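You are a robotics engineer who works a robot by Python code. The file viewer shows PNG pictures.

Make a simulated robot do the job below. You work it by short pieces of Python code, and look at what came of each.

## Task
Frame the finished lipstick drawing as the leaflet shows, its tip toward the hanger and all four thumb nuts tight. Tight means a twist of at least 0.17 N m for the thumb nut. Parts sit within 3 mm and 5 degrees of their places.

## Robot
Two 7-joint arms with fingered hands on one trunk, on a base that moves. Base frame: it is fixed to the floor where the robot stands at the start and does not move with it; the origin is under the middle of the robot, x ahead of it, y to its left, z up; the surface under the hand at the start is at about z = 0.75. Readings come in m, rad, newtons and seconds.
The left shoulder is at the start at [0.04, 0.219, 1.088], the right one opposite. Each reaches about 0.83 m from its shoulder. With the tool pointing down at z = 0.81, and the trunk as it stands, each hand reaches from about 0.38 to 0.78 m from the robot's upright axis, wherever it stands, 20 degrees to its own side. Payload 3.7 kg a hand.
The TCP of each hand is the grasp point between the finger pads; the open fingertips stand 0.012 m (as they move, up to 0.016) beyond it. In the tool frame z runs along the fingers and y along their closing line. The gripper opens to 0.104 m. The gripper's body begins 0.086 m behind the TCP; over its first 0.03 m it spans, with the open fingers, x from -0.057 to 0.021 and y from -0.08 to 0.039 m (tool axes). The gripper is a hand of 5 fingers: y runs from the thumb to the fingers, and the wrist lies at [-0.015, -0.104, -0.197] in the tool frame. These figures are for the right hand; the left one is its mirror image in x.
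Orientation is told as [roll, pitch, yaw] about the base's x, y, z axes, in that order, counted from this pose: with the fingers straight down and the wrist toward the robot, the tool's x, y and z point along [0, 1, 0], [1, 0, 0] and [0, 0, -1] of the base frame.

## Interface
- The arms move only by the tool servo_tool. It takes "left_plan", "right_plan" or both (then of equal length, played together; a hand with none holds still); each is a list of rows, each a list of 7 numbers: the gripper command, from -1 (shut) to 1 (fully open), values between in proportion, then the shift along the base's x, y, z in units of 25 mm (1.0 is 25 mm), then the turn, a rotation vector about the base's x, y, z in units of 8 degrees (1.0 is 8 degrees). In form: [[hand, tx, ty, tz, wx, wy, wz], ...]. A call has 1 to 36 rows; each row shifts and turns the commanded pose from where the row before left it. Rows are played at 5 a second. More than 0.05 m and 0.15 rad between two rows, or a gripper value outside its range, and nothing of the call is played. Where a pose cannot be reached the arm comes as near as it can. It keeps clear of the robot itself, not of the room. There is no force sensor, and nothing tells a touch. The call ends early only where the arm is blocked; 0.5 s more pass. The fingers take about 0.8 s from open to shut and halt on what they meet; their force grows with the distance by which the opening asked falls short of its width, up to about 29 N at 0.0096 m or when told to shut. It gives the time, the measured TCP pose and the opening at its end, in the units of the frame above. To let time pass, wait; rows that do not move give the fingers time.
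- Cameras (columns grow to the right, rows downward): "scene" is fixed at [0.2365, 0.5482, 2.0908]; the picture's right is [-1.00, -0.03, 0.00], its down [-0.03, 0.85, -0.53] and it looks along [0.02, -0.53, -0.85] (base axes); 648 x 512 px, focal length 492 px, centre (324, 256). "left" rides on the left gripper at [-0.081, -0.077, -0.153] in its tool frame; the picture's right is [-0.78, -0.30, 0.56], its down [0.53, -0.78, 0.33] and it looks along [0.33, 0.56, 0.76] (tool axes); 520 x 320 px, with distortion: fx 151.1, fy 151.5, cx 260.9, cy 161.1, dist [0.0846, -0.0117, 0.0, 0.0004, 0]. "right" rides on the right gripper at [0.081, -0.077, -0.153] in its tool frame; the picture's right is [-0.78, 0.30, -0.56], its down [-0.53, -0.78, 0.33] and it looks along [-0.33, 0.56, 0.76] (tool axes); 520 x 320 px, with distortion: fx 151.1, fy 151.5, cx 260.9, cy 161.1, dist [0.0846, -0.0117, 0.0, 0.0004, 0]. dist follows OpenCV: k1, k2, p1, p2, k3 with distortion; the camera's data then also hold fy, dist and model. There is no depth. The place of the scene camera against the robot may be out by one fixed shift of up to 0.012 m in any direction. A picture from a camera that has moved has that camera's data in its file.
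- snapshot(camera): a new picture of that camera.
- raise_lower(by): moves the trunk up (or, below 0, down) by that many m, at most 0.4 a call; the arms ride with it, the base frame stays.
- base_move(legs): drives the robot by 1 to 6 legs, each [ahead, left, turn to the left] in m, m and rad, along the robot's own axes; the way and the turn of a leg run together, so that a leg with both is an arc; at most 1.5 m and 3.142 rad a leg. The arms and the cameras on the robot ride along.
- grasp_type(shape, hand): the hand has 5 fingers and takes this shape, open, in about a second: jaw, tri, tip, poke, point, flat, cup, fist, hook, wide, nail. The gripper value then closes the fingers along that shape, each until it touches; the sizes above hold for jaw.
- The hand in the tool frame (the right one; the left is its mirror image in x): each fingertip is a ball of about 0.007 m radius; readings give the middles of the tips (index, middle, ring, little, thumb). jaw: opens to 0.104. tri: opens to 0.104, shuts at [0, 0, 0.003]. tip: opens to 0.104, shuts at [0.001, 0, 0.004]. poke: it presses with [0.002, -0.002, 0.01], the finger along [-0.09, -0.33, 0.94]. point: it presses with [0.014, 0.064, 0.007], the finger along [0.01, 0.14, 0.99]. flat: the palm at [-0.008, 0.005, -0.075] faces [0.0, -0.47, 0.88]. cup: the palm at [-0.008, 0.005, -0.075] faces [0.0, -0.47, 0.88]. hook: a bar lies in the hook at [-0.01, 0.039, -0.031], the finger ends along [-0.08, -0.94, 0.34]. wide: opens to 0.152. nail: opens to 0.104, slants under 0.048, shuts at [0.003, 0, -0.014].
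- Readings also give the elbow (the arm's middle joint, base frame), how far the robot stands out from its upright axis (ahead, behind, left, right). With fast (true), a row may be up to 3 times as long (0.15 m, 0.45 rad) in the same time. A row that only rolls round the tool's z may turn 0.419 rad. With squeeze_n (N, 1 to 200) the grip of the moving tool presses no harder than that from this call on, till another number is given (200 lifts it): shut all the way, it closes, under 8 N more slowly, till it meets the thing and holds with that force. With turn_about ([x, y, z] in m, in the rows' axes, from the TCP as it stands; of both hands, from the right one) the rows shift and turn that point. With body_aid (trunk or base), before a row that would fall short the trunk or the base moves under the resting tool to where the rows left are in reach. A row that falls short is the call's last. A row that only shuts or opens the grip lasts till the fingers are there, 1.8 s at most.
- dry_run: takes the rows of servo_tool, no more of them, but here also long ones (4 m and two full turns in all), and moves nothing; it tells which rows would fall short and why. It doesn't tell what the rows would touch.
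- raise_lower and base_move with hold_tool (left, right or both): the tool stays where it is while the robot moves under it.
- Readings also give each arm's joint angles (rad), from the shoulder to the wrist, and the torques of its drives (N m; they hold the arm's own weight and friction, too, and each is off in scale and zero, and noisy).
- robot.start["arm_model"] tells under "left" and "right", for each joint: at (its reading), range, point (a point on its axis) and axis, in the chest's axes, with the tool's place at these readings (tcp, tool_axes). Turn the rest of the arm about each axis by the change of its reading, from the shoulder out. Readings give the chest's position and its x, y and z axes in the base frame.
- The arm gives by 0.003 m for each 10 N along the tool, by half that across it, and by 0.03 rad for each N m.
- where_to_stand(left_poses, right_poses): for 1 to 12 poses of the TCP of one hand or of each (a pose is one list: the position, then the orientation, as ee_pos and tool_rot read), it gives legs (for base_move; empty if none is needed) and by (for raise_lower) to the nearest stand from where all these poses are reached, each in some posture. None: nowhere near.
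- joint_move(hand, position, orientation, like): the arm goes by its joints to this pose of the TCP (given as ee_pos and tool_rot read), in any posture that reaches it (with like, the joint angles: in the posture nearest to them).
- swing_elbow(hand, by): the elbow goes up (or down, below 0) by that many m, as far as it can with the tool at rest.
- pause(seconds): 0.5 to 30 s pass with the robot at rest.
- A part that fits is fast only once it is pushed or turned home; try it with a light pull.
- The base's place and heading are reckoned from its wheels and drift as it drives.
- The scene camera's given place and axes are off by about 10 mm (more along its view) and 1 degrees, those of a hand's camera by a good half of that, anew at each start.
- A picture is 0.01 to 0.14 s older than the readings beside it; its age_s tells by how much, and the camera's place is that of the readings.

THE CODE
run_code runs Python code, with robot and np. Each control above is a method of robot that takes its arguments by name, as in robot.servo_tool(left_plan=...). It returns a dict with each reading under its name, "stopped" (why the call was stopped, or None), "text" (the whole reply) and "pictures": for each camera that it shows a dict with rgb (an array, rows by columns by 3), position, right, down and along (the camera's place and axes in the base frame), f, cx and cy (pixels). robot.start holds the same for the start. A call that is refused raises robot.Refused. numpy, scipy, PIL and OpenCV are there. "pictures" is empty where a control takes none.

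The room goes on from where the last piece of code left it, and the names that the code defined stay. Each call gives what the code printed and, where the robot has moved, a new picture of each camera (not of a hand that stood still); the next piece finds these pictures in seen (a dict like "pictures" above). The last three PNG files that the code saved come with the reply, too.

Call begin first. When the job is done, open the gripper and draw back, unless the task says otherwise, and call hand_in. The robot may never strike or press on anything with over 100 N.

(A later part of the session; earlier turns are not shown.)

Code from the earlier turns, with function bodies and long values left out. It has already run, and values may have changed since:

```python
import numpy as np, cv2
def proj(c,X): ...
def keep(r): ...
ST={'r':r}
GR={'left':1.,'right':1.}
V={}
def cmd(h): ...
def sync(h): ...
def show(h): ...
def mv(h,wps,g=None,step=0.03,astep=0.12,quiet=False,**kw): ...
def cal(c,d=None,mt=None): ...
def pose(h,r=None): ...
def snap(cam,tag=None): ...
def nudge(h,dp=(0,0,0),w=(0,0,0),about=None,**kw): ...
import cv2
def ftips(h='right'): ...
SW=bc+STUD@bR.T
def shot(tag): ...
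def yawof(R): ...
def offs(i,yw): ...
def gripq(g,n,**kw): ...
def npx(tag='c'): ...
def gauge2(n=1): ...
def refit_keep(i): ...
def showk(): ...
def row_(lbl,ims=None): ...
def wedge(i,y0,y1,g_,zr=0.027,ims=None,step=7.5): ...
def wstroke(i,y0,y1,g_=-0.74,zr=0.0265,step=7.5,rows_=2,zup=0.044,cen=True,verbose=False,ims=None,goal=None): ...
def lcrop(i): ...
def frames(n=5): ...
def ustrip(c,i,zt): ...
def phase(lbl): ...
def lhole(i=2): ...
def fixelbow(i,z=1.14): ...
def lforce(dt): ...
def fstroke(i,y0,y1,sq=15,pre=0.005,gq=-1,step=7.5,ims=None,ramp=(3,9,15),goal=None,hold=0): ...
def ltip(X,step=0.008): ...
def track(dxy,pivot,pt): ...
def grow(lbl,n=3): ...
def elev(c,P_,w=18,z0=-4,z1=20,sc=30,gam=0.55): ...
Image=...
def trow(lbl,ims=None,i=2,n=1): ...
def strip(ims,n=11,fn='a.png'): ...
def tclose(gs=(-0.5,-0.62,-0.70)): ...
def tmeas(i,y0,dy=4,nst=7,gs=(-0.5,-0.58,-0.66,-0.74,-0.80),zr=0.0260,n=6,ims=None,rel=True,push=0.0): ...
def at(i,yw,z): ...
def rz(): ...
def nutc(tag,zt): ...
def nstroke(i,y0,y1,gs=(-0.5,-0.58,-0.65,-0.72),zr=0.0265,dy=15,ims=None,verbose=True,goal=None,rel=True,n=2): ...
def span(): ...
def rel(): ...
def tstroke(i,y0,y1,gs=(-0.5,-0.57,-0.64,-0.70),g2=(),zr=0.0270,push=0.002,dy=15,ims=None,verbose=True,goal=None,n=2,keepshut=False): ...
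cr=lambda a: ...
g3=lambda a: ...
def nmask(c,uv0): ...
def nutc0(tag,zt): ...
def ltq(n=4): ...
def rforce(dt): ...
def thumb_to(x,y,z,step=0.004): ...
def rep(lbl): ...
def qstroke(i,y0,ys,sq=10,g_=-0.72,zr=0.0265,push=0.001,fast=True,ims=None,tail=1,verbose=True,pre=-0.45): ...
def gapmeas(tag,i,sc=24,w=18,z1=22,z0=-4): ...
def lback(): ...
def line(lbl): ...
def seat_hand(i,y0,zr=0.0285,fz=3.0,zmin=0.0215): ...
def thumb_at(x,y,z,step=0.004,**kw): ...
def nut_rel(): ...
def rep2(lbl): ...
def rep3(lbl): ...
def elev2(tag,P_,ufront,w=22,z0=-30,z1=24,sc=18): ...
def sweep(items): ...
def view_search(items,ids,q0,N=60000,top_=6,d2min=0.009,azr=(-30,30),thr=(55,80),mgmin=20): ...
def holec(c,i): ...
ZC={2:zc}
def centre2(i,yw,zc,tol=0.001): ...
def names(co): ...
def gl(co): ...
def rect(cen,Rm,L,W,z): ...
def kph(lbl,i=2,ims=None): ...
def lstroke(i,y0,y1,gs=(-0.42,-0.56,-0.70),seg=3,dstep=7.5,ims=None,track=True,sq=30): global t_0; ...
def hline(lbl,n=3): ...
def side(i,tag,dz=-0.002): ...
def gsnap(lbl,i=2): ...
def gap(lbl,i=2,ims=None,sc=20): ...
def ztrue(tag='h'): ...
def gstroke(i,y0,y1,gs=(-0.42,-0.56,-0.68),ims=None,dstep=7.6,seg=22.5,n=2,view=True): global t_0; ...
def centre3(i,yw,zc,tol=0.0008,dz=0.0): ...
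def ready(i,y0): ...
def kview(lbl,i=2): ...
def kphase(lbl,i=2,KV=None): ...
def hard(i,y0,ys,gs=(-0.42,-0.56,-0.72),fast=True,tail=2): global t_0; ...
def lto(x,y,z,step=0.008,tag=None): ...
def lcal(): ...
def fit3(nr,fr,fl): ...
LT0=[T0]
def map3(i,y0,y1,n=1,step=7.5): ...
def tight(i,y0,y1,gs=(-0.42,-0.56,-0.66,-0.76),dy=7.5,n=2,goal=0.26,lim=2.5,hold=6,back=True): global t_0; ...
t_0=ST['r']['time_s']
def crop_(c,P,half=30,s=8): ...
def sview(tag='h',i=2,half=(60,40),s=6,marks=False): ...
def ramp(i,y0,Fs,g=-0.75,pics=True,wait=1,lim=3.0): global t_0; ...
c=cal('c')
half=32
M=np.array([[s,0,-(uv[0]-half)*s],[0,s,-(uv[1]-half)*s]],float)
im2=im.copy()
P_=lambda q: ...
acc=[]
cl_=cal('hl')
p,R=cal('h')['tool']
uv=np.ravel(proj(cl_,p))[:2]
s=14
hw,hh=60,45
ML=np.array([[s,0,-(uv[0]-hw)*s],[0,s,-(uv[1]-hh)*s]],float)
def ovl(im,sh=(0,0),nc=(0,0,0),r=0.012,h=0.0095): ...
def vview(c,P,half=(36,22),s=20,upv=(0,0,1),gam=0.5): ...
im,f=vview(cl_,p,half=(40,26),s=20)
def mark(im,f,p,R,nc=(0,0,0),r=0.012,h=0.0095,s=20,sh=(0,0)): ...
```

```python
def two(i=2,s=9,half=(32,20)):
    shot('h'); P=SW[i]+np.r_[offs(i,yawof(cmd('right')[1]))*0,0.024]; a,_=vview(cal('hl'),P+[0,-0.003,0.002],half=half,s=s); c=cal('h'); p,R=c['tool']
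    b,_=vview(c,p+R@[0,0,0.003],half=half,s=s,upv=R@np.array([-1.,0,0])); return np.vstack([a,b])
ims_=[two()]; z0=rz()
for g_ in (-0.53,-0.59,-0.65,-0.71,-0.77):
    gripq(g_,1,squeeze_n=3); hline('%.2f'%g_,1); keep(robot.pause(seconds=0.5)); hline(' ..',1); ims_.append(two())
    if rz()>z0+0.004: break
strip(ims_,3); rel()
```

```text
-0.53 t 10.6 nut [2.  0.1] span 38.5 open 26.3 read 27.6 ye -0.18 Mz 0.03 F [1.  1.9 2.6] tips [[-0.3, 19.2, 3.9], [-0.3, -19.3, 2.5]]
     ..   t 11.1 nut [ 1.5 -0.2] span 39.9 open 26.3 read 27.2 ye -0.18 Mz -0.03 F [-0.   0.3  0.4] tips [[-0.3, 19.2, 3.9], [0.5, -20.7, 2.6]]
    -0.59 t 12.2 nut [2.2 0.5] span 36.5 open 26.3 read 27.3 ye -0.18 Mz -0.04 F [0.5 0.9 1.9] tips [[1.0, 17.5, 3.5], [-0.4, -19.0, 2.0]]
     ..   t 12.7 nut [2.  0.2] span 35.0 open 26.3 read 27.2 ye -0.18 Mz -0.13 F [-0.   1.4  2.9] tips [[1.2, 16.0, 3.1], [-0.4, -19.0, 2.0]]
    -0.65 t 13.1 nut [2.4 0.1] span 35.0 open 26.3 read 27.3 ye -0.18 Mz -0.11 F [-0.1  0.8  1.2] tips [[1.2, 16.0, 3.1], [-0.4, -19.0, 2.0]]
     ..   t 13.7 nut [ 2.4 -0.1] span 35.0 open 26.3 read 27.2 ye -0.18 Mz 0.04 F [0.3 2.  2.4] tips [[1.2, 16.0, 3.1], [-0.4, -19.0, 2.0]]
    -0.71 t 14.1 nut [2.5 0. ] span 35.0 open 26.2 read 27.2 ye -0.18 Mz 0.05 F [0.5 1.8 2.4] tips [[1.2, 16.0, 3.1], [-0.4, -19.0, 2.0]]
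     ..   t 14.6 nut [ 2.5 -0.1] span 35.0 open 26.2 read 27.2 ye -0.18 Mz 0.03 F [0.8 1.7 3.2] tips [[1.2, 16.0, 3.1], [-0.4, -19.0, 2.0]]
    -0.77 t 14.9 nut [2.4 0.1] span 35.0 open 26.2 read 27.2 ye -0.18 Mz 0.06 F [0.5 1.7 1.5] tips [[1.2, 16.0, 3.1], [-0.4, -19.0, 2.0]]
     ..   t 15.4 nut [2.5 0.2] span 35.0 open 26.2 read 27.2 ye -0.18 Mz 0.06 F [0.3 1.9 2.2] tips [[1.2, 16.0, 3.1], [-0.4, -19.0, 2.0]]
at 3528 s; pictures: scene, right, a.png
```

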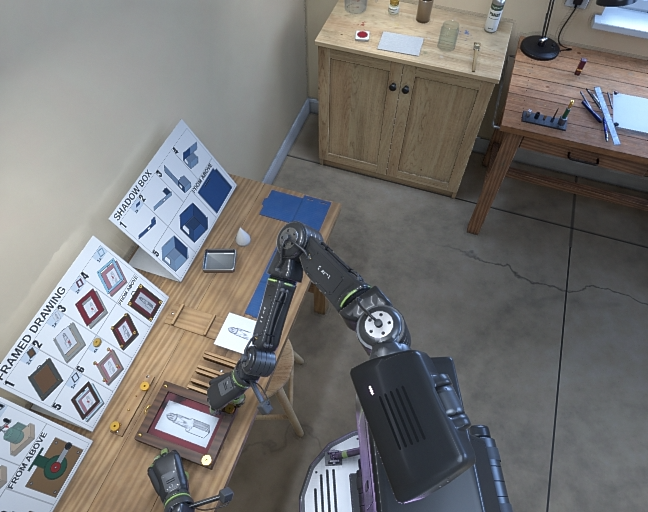

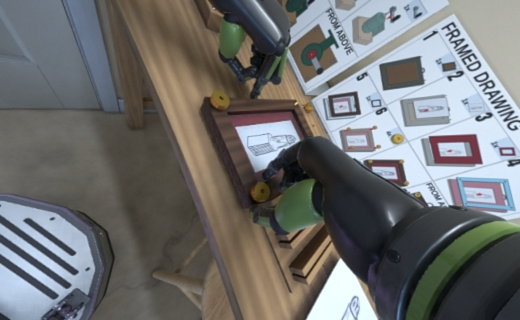

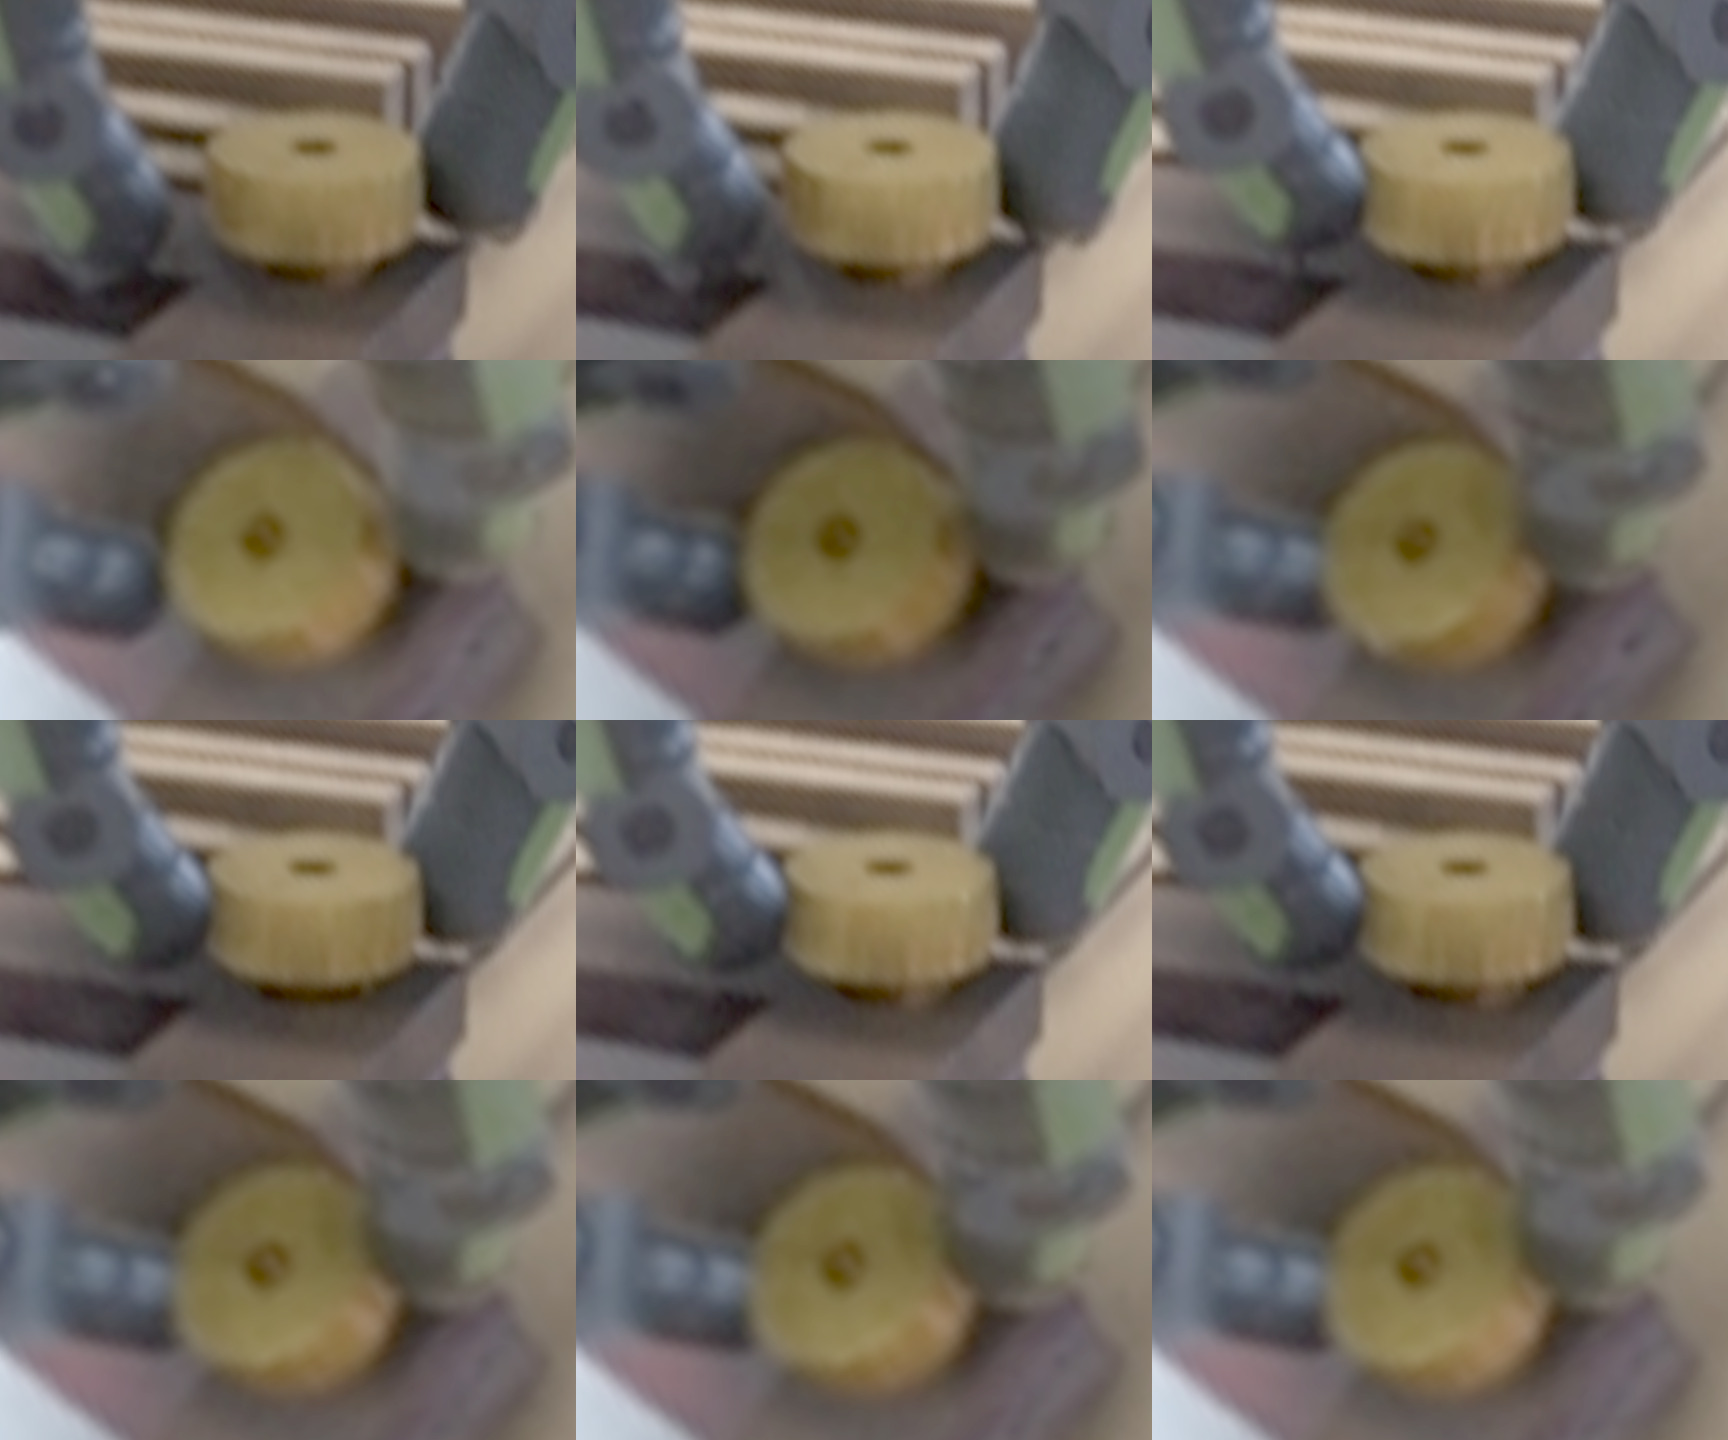

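```python
def ramp(i,y0,Fs,g=-0.77,pics=True,wait=1,lim=3.0,pre=(-0.42,-0.48,-0.54,-0.60)):
    global t_0,ims_
    n0=ready(i,y0); t_0=ST['r']['time_s']; z0=rz(); hline('open',1); ims_=[two(i)] if pics else []; ok=True
    for g_ in pre: gripq(g_,1,squeeze_n=Fs[0])
    hline('pre',1)
    for F_ in Fs:
        gripq(g,1,squeeze_n=F_)
        for k in range(wait):
            keep(robot.pause(seconds=0.5)); n1,_=hline('%dN'%F_,1)
            if np.hypot(*(n1-n0))>lim or rz()>z0+0.003: ok=False; break
        if pics: ims_.append(two(i))
        if not ok: break
    if pics: strip(ims_,3)
    return ok
ZC[2]=0.027
ok=ramp(2,45,(3,7,11,15,20)); print(ok)
if not ok: rel()
```

```text
open  t 0.0 nut [ 2.  -0.2] span 51.3 open 32.6 read 28.5 ye -0.17 Mz 0.07 F [ 0.3 -1.2 -1.8] tips [[1.5, 25.3, 4.6], [0.1, -26.0, 3.2]]
    pre   t 3.0 nut [2.8 0.5] span 35.8 open 23.3 read 29.8 ye -0.17 Mz -0.10 F [ 0.5 -0.3  1. ] tips [[1.0, 17.9, 3.2], [-0.5, -17.9, 2.6]]
    3N    t 4.2 nut [12.9 -5. ] span 21.9 open 17.8 read 37.3 ye -0.29 Mz 0.06 F [ 6.7  3.1 17.5] tips [[0.4, 10.9, 3.3], [-0.1, -11.0, 1.4]]
False
at 3538 s; pictures: scene, a.png
```

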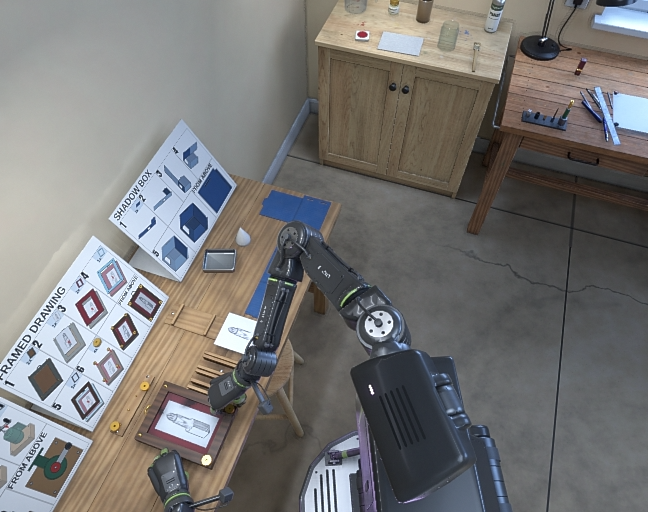

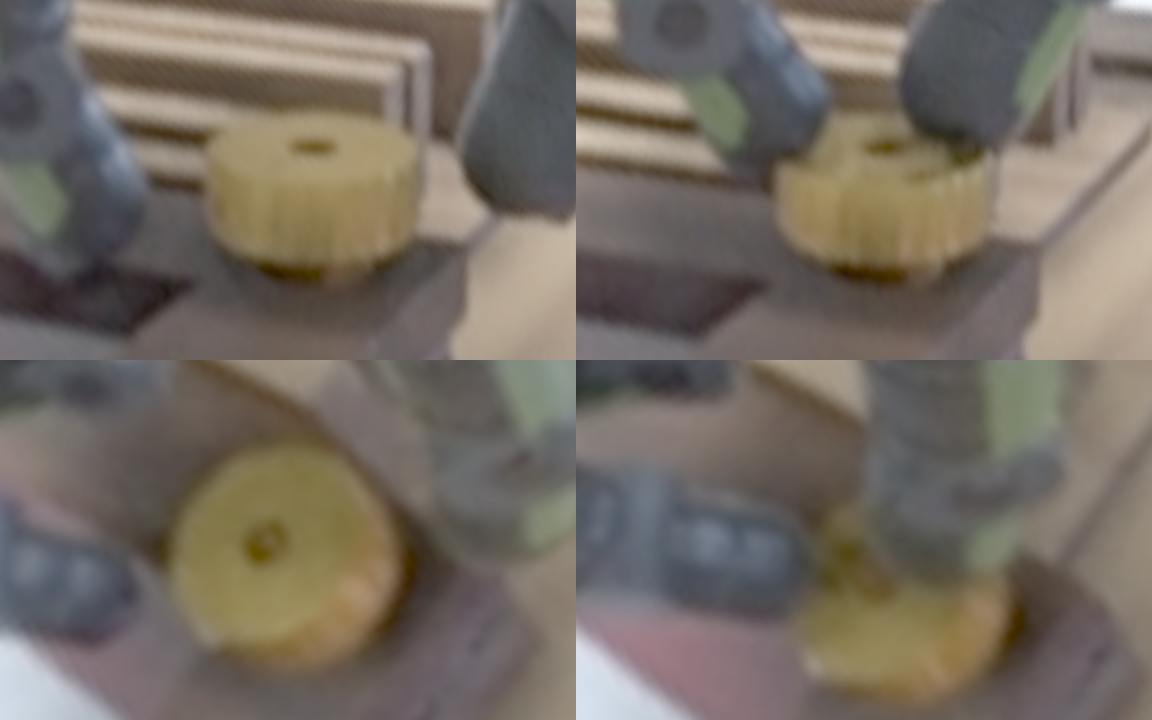

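```python
ZC[2]=0.0225
ok=ramp(2,45,(3,7,11,15,20)); print(ok)
if not ok: rel()
```

```text
open  t 0.0 nut [1.8 0.6] span 51.3 open 35.6 read 23.9 ye -0.29 Mz 0.04 F [ 0.8 -0.   0.5] tips [[0.2, 25.2, 3.7], [-0.5, -26.1, 3.1]]
    pre   t 3.2 nut [ 3.5 -0.2] span 34.8 open 22.8 read 25.6 ye -0.41 Mz -0.06 F [2.3 1.1 5. ] tips [[1.8, 15.8, 3.6], [-0.8, -19.0, 2.7]]
    3N    t 4.4 nut [ 5.5 -1.2] span 31.0 open 18.5 read 26.7 ye -0.35 Mz 0.06 F [ 4.3 -1.5  3.9] tips [[1.5, 13.8, 4.1], [-1.0, -17.2, 2.2]]
False
at 3547 s; pictures: scene, right, a.png
```

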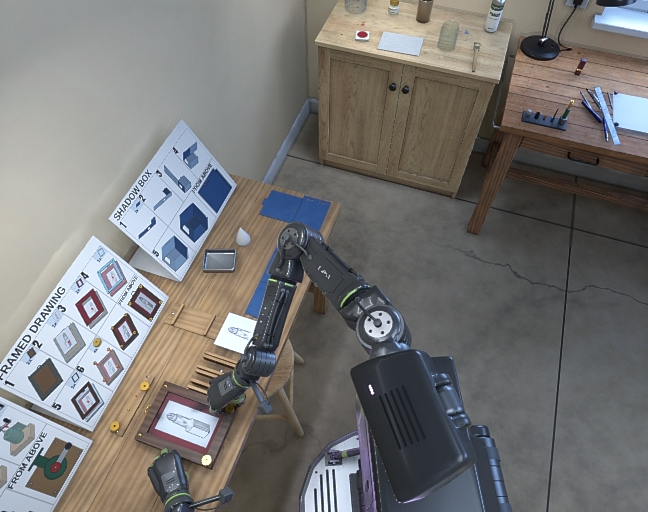

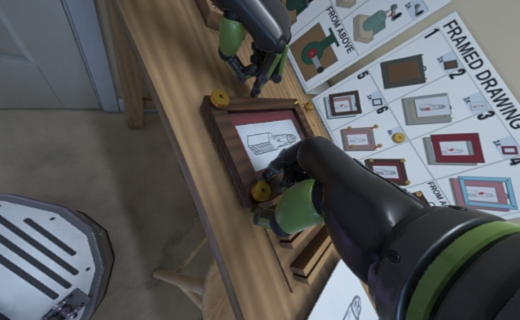

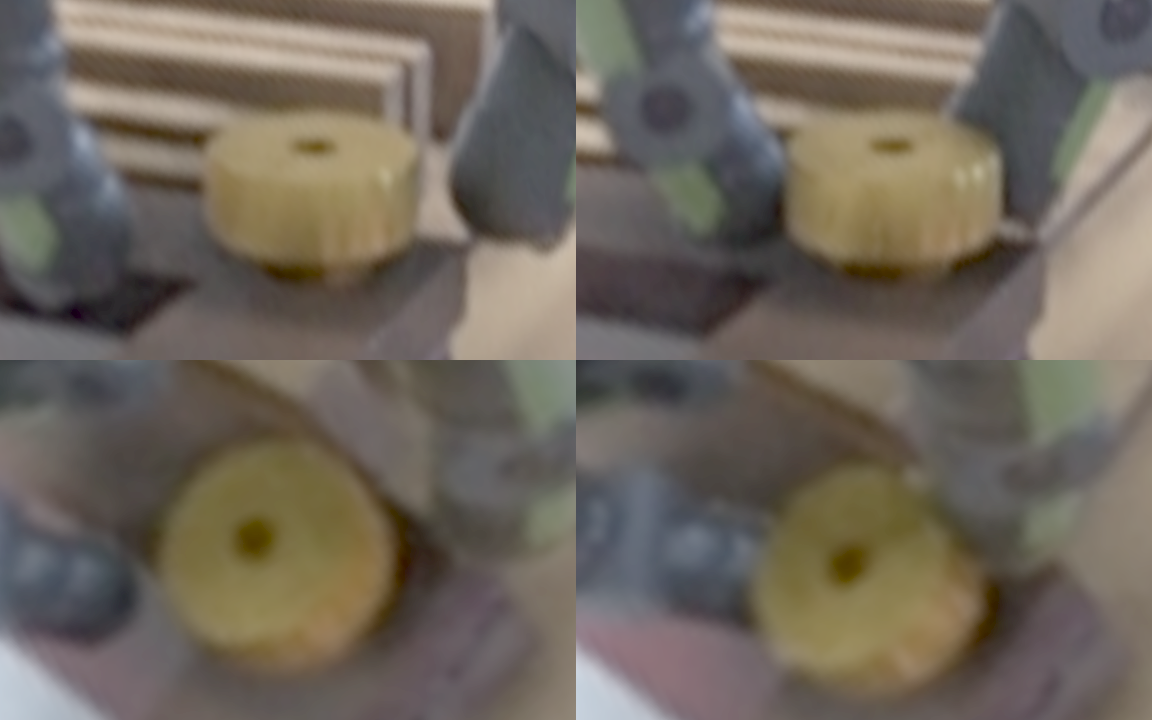

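```python
ZC[2]=0.0232; NPX=np.array([-0.5,2.0])
ok=ramp(2,45,(3,7,11,15,20)); print(ok)
if not ok: rel()
```

```text
open  t 0.0 nut [0.1 2.5] span 51.0 open 37.6 read 24.7 ye -0.12 Mz 0.02 F [0.2 0.2 0.6] tips [[-0.4, 25.1, 3.9], [0.0, -25.9, 3.0]]
    pre   t 3.8 nut [0.8 1.9] span 34.5 open 24.8 read 26.0 ye -0.07 Mz 0.01 F [1.2 0.4 4.4] tips [[0.8, 16.5, 2.8], [0.0, -18.0, 2.3]]
    3N    t 5.0 nut [0.5 1.8] span 33.4 open 22.4 read 26.4 ye -0.18 Mz 0.00 F [ 1.2 -1.8  4.9] tips [[0.5, 16.3, 4.2], [0.2, -17.1, 1.8]]
    7N    t 6.2 nut [13.4 -6.9] span 15.8 open 13.4 read 36.5 ye -0.19 Mz 0.13 F [ 8.   3.6 25.6] tips [[0.5, 7.7, 1.9], [-0.7, -8.1, 0.4]]
False
at 3558 s; pictures: scene, right, a.png
```

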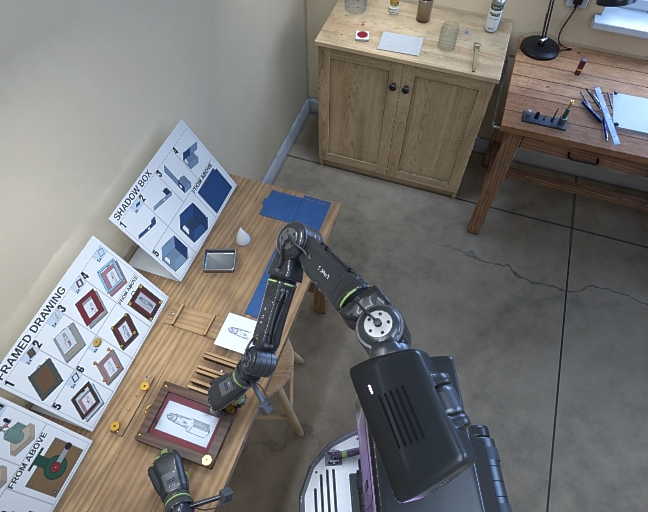

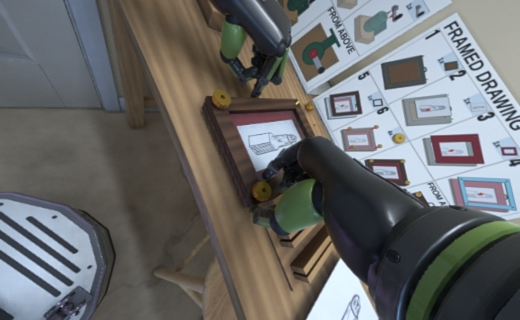

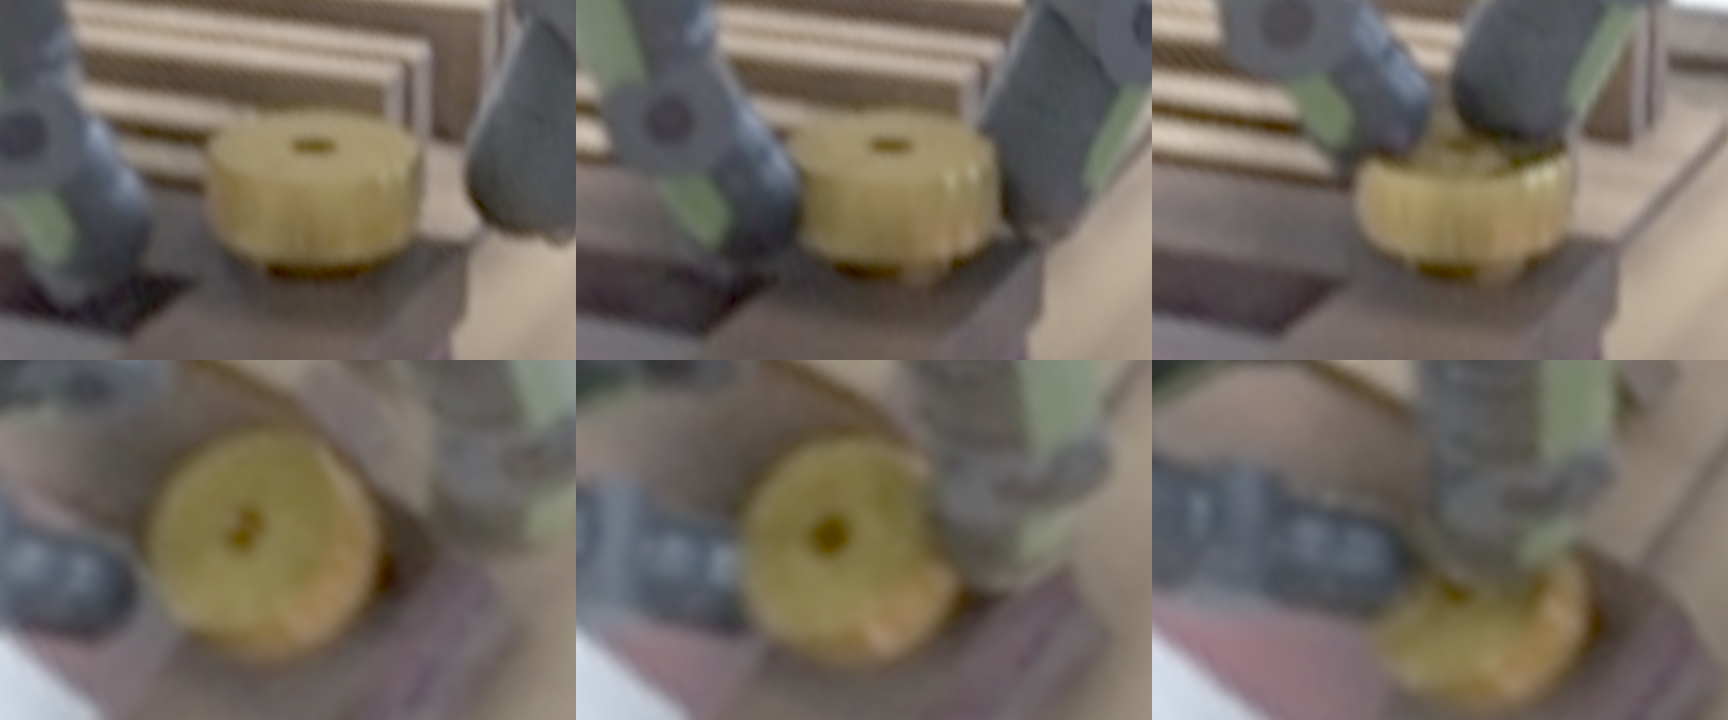

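```python
ZC[2]=0.0245; NPX=np.array([0.2,1.5])
n0=ready(2,45); t_0=ST['r']['time_s']; hline('open',1)
for g_ in (-0.42,-0.48,-0.54,-0.60): gripq(g_,1,squeeze_n=3); keep(robot.pause(seconds=0.5)); hline('%.2f'%g_,1)
shot('h'); cl_=cal('hl'); 
def film(n,cam='left'):
    out=[]
    for k in range(n):
        r=robot.snapshot(camera=cam); out.append(r)
    return out
r0=robot.servo_tool(right_plan=[[-0.77,0,0,0.002,0,0,0]],squeeze_n=7); GR['right']=-0.77; FM=[r0]+film(14); keep(robot.pause(seconds=0.5)); hline('end',1); rel(); sync('right')
for r in FM:
    if 'right_fingertips' in r:
        F=np.array(r['right_fingertips'])*1000; print('%.2f'%(r['time_s']-t_0),np.round(np.array(r['right_ee_pos'])*1000,1),'open %.1f'%(r['right_opening']*1000),np.round(F[[0,4]],1).tolist(), r['pictures'].get('left',{}).get('age_s'))
    else: print(r['text'][:80])
```

```text
open  t 0.0 nut [0.5 1.4] span 52.9 open 34.1 read 26.0 ye 0.05 Mz 0.00 F [0.4 0.3 0.5] tips [[-0.2, 26.3, 4.3], [-0.9, -26.6, 3.1]]
    -0.42 t 1.5 nut [1.4 1.2] span 46.0 open 31.3 read 25.7 ye 0.05 Mz 0.01 F [0.3 1.5 1.3] tips [[-0.3, 23.6, 3.9], [-0.2, -22.4, 2.8]]
    -0.48 t 2.9 nut [1.8 0.7] span 42.5 open 27.7 read 25.8 ye 0.05 Mz -0.08 F [-0.  -0.7  0.3] tips [[-0.3, 20.6, 4.3], [-0.5, -21.9, 3.5]]
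    -0.54 t 4.3 nut [1.8 1.2] span 34.8 open 27.3 read 25.8 ye -0.06 Mz 0.04 F [0.5 3.2 2.4] tips [[1.0, 17.9, 3.4], [-0.3, -16.9, 2.8]]
    -0.60 t 5.6 nut [1.8 1. ] span 36.3 open 27.4 read 26.1 ye -0.06 Mz 0.04 F [-0.1  3.6  3.4] tips [[1.0, 17.9, 3.4], [0.8, -18.4, 3.2]]
    end   t 7.0 nut [12.4 -5.2] span 22.2 open 20.4 read 34.3 ye 0.11 Mz -0.01 F [ 4.5  3.6 20.6] tips [[2.6, 11.3, 2.9], [0.0, -10.9, 1.3]]
6.50 [480.6 201.  801.1] open 26.3 [[1.2, 14.3, 1.8], [-0.1, -13.7, 0.5]] None
taken
taken
taken
taken
taken
taken
taken
taken
taken
taken
taken
taken
taken
taken
at 3573 s; pictures: scene, right
```

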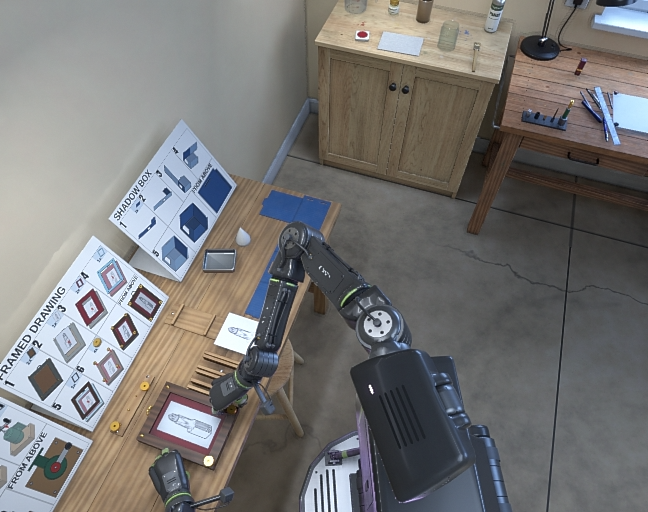

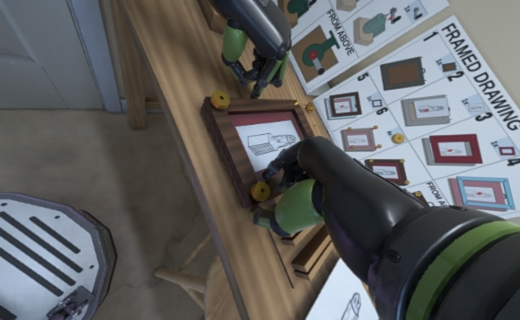

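```python
show('right'); show('left'); print(lforce(ltq(2)-LT0[0])); print(npx()); Image.fromarray(two()).save('/tmp/a.png')
```

```text
right p [0.3745 0.3608 0.7916] rpy [ 0.2 -1.3 45.1] err [0. 0. 0. 0. 0. 0.] open 0.0359 q [ 1.24  1.07 -1.92  2.14  0.32 -0.82  1.32] t 3572.5
left p [0.4431 0.5224 0.7782] rpy [  3.  -29.1 -39.7] err [-0.2  8.4 -1.7  0.2  0.1  0.5] open 0.0002 q [ 1.08  0.3  -1.74  1.18 -0.08  0.11  1.2 ] t 3572.5
[  2.4823 -17.2203  -4.766 ]
(array([2.3918, 0.1221]), np.int32(282))
at 3573 s; pictures: scene, a.png
```

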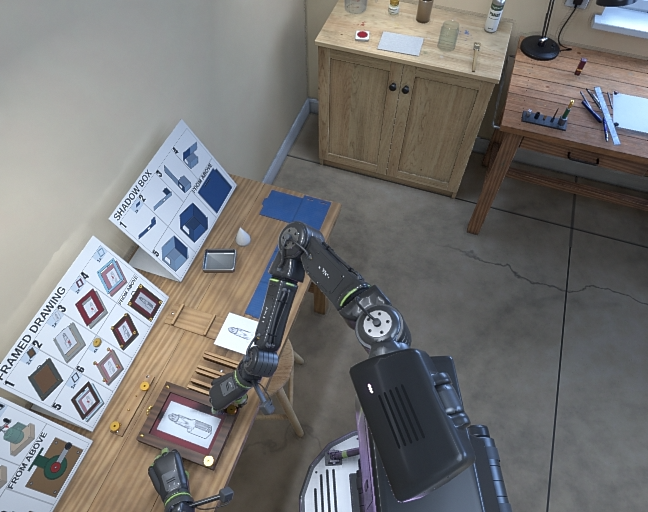

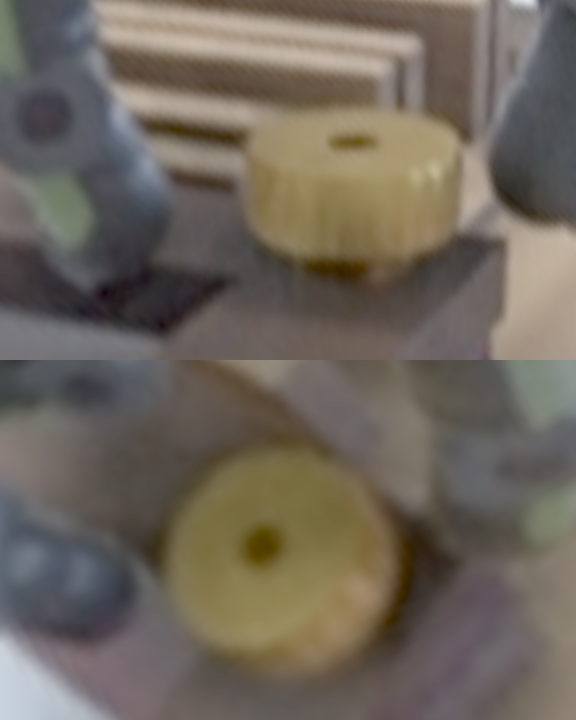

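```python
refit_keep(2); ZC[2]=0.027; NPX=np.array([0.8,1.0])
n0=ready(2,45); t_0=ST['r']['time_s']; hline('open',2); p0,R0_=cmd('right'); pp0=pose('right')[0]; ims_=[]
def probe_line(lbl):
    w=gauge2(2); F=ftips()*1000; d=R0_.T@(pose('right')[0]-pp0)*1000; print('%6s hand %s F %s Mz %.2f tips %s abs %s'%(lbl,np.round(d,1),np.round(w[:3],1),w[5],np.round(F[[0,4]],1).tolist(),np.round(F[[0,4]]+d,1).tolist())); return w
for d_ in (4,7,10,13,16,19):
    mv('right',[(p0+R0_@np.array([0,-d_/1000,0]),R0_)],step=0.004,quiet=True); w=probe_line('-%d'%d_); ims_.append(two())
    if abs(w[1])>9 or rz()>0.032: break
mv('right',[(p0,R0_)],step=0.006,quiet=True); probe_line('back'); strip(ims_,3)
```

```text
board [461.9 438.5] yaw 4.18 n [42] med 0.23
   studs moved [[-6.2, -0.5], [-6.3, -0.5], [-6.4, -0.3], [-6.2, -0.3]]
    open  t 0.5 nut [0.1 0.2] span 52.0 open 36.3 read 29.7 ye 0.05 Mz 0.02 F [-0.1 -0.1  0. ] tips [[1.1, 26.1, 3.6], [0.0, -25.9, 3.4]]
    -4 hand [ 0.6 -2.1  0.3] F [-0.1  0.6  0.7] Mz 0.08 tips [[-0.5, 25.4, 4.6], [0.0, -25.9, 3.4]] abs [[0.1, 23.3, 4.9], [0.6, -28.0, 3.7]]
    -7 hand [ 0.2 -5.8  2. ] F [ 0.1 -0.2  0.1] Mz -0.03 tips [[0.4, 25.6, 3.8], [0.0, -25.9, 3.4]] abs [[0.6, 19.8, 5.8], [0.2, -31.7, 5.4]]
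   -10 hand [ 1.7 -9.9  3.2] F [-0.1 -1.6 -0.4] Mz -0.02 tips [[1.3, 26.3, 4.1], [0.1, -26.8, 3.0]] abs [[3.0, 16.4, 7.3], [1.8, -36.7, 6.2]]
   -13 hand [ -0.7 -11.    1.3] F [-0.1 -3.7  1.6] Mz 0.01 tips [[0.7, 24.6, 3.6], [0.1, -26.8, 3.0]] abs [[-0.0, 13.6, 4.9], [-0.6, -37.8, 4.3]]
   -16 hand [  0.7 -14.8   2.1] F [ 0.6 -0.7  2.7] Mz 0.02 tips [[-0.3, 27.2, 3.5], [0.1, -26.8, 3.0]] abs [[0.4, 12.4, 5.6], [0.8, -41.6, 5.1]]
   -19 hand [  0.7 -19.1   1.2] F [ 0.6 -2.4  2.7] Mz 0.01 tips [[0.1, 27.8, 3.7], [0.1, -26.8, 3.0]] abs [[0.8, 8.7, 4.9], [0.8, -45.9, 4.2]]
  back hand [1.1 0.9 2.8] F [0.  0.8 1.5] Mz 0.01 tips [[-0.2, 26.0, 3.8], [0.1, -26.8, 3.0]] abs [[0.9, 26.9, 6.6], [1.2, -25.9, 5.8]]
at 3590 s; pictures: scene, right, a.png
```

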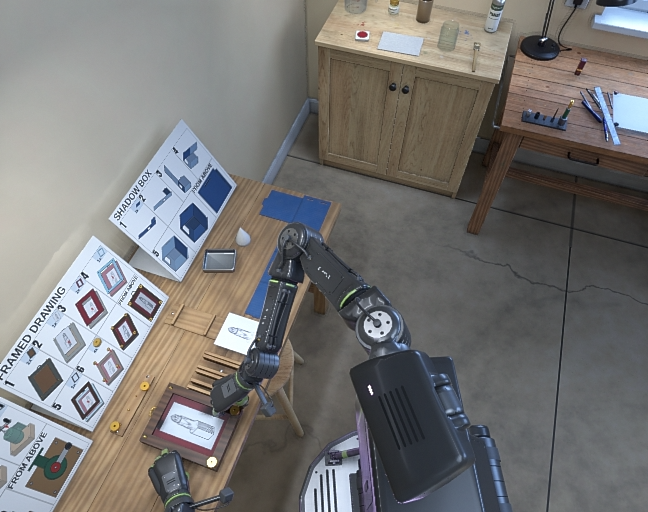

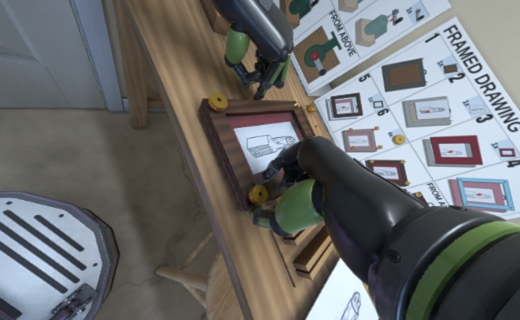

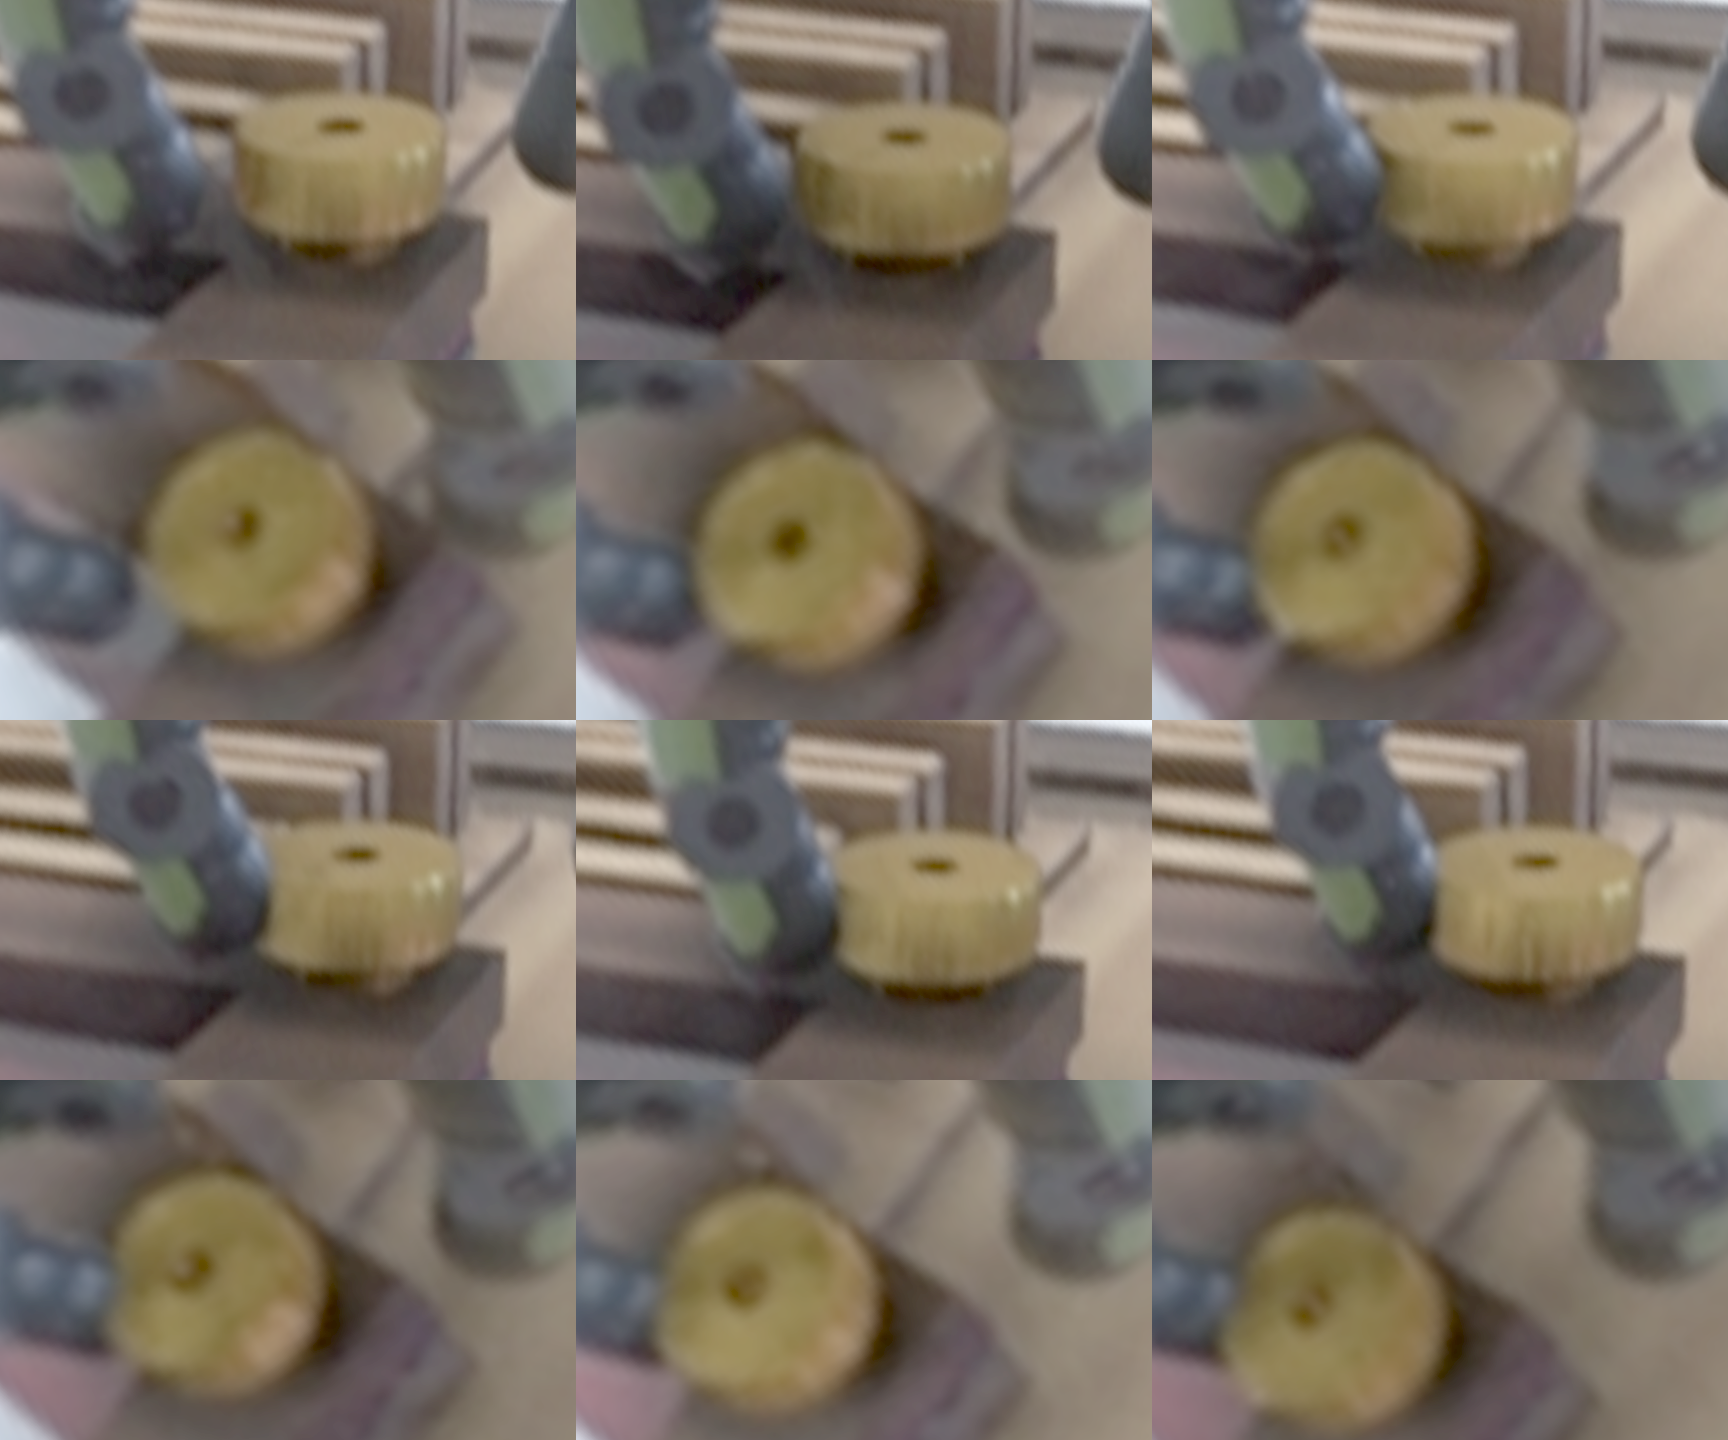

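```python
nudge('left',(0,0.02,0),step=0.005); show('left'); print(lforce(ltq(2)-LT0[0]))
refit_keep(2); ZC[2]=0.026; NPX=np.array([0.8,1.0])
ok=ramp(2,45,(3,7,11,15,20)); print(ok)
if not ok: rel()
```

```text
left p [0.4422 0.5318 0.7766] rpy [  2.8 -29.1 -40.1] err [-1.  -2.2 -3.3  0.   0.2  0.1] open 0.0002 q [ 1.09  0.32 -1.74  1.16 -0.07  0.15  1.2 ] t 3591.1
[ 2.2407 -1.966  -1.1155]
   board [453.1 437.9] yaw 4.25 n [41] med 0.25
   studs moved [[-8.8, -0.5], [-8.7, -0.5], [-8.7, -0.7], [-8.8, -0.7]]
    open  t 0.0 nut [1.1 0.2] span 52.2 open 37.9 read 25.5 ye -0.46 Mz -0.04 F [ 0.2 -0.   0.8] tips [[-0.4, 25.4, 3.6], [0.1, -26.8, 3.0]]
    pre   t 2.7 nut [1.2 0.6] span 36.6 open 20.9 read 25.5 ye -0.41 Mz -0.06 F [-0.2 -0.5 -2. ] tips [[-0.5, 16.0, 4.0], [0.0, -20.6, 2.7]]
    3N    t 3.6 nut [1.6 0.5] span 33.3 open 22.3 read 25.4 ye -0.41 Mz -0.01 F [ 0.1  0.7 -0.2] tips [[-0.4, 14.2, 2.8], [-1.3, -19.1, 3.6]]
    7N    t 4.8 nut [2.2 0.6] span 33.3 open 20.4 read 25.4 ye -0.41 Mz 0.06 F [0.2 2.6 1. ] tips [[-0.4, 14.2, 2.8], [-1.3, -19.1, 3.6]]
    11N   t 5.9 nut [2.  0.9] span 32.0 open 19.8 read 25.5 ye -0.35 Mz -0.05 F [ 0.4  1.2 -0.1] tips [[0.0, 14.1, 3.1], [-0.1, -17.9, 3.0]]
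    15N   t 6.8 nut [2.4 0.6] span 32.0 open 19.0 read 25.4 ye -0.47 Mz 0.08 F [1.8 2.3 0.3] tips [[0.0, 14.1, 3.1], [-0.1, -17.9, 3.0]]
    20N   t 8.0 nut [0.1 0.9] span 25.9 open 14.2 read 26.1 ye -0.29 Mz -0.02 F [-1.4  0.6  0.8] tips [[2.5, 10.8, 3.4], [-1.9, -15.1, 1.8]]
True
at 3603 s; pictures: scene, right, left, a.png
```

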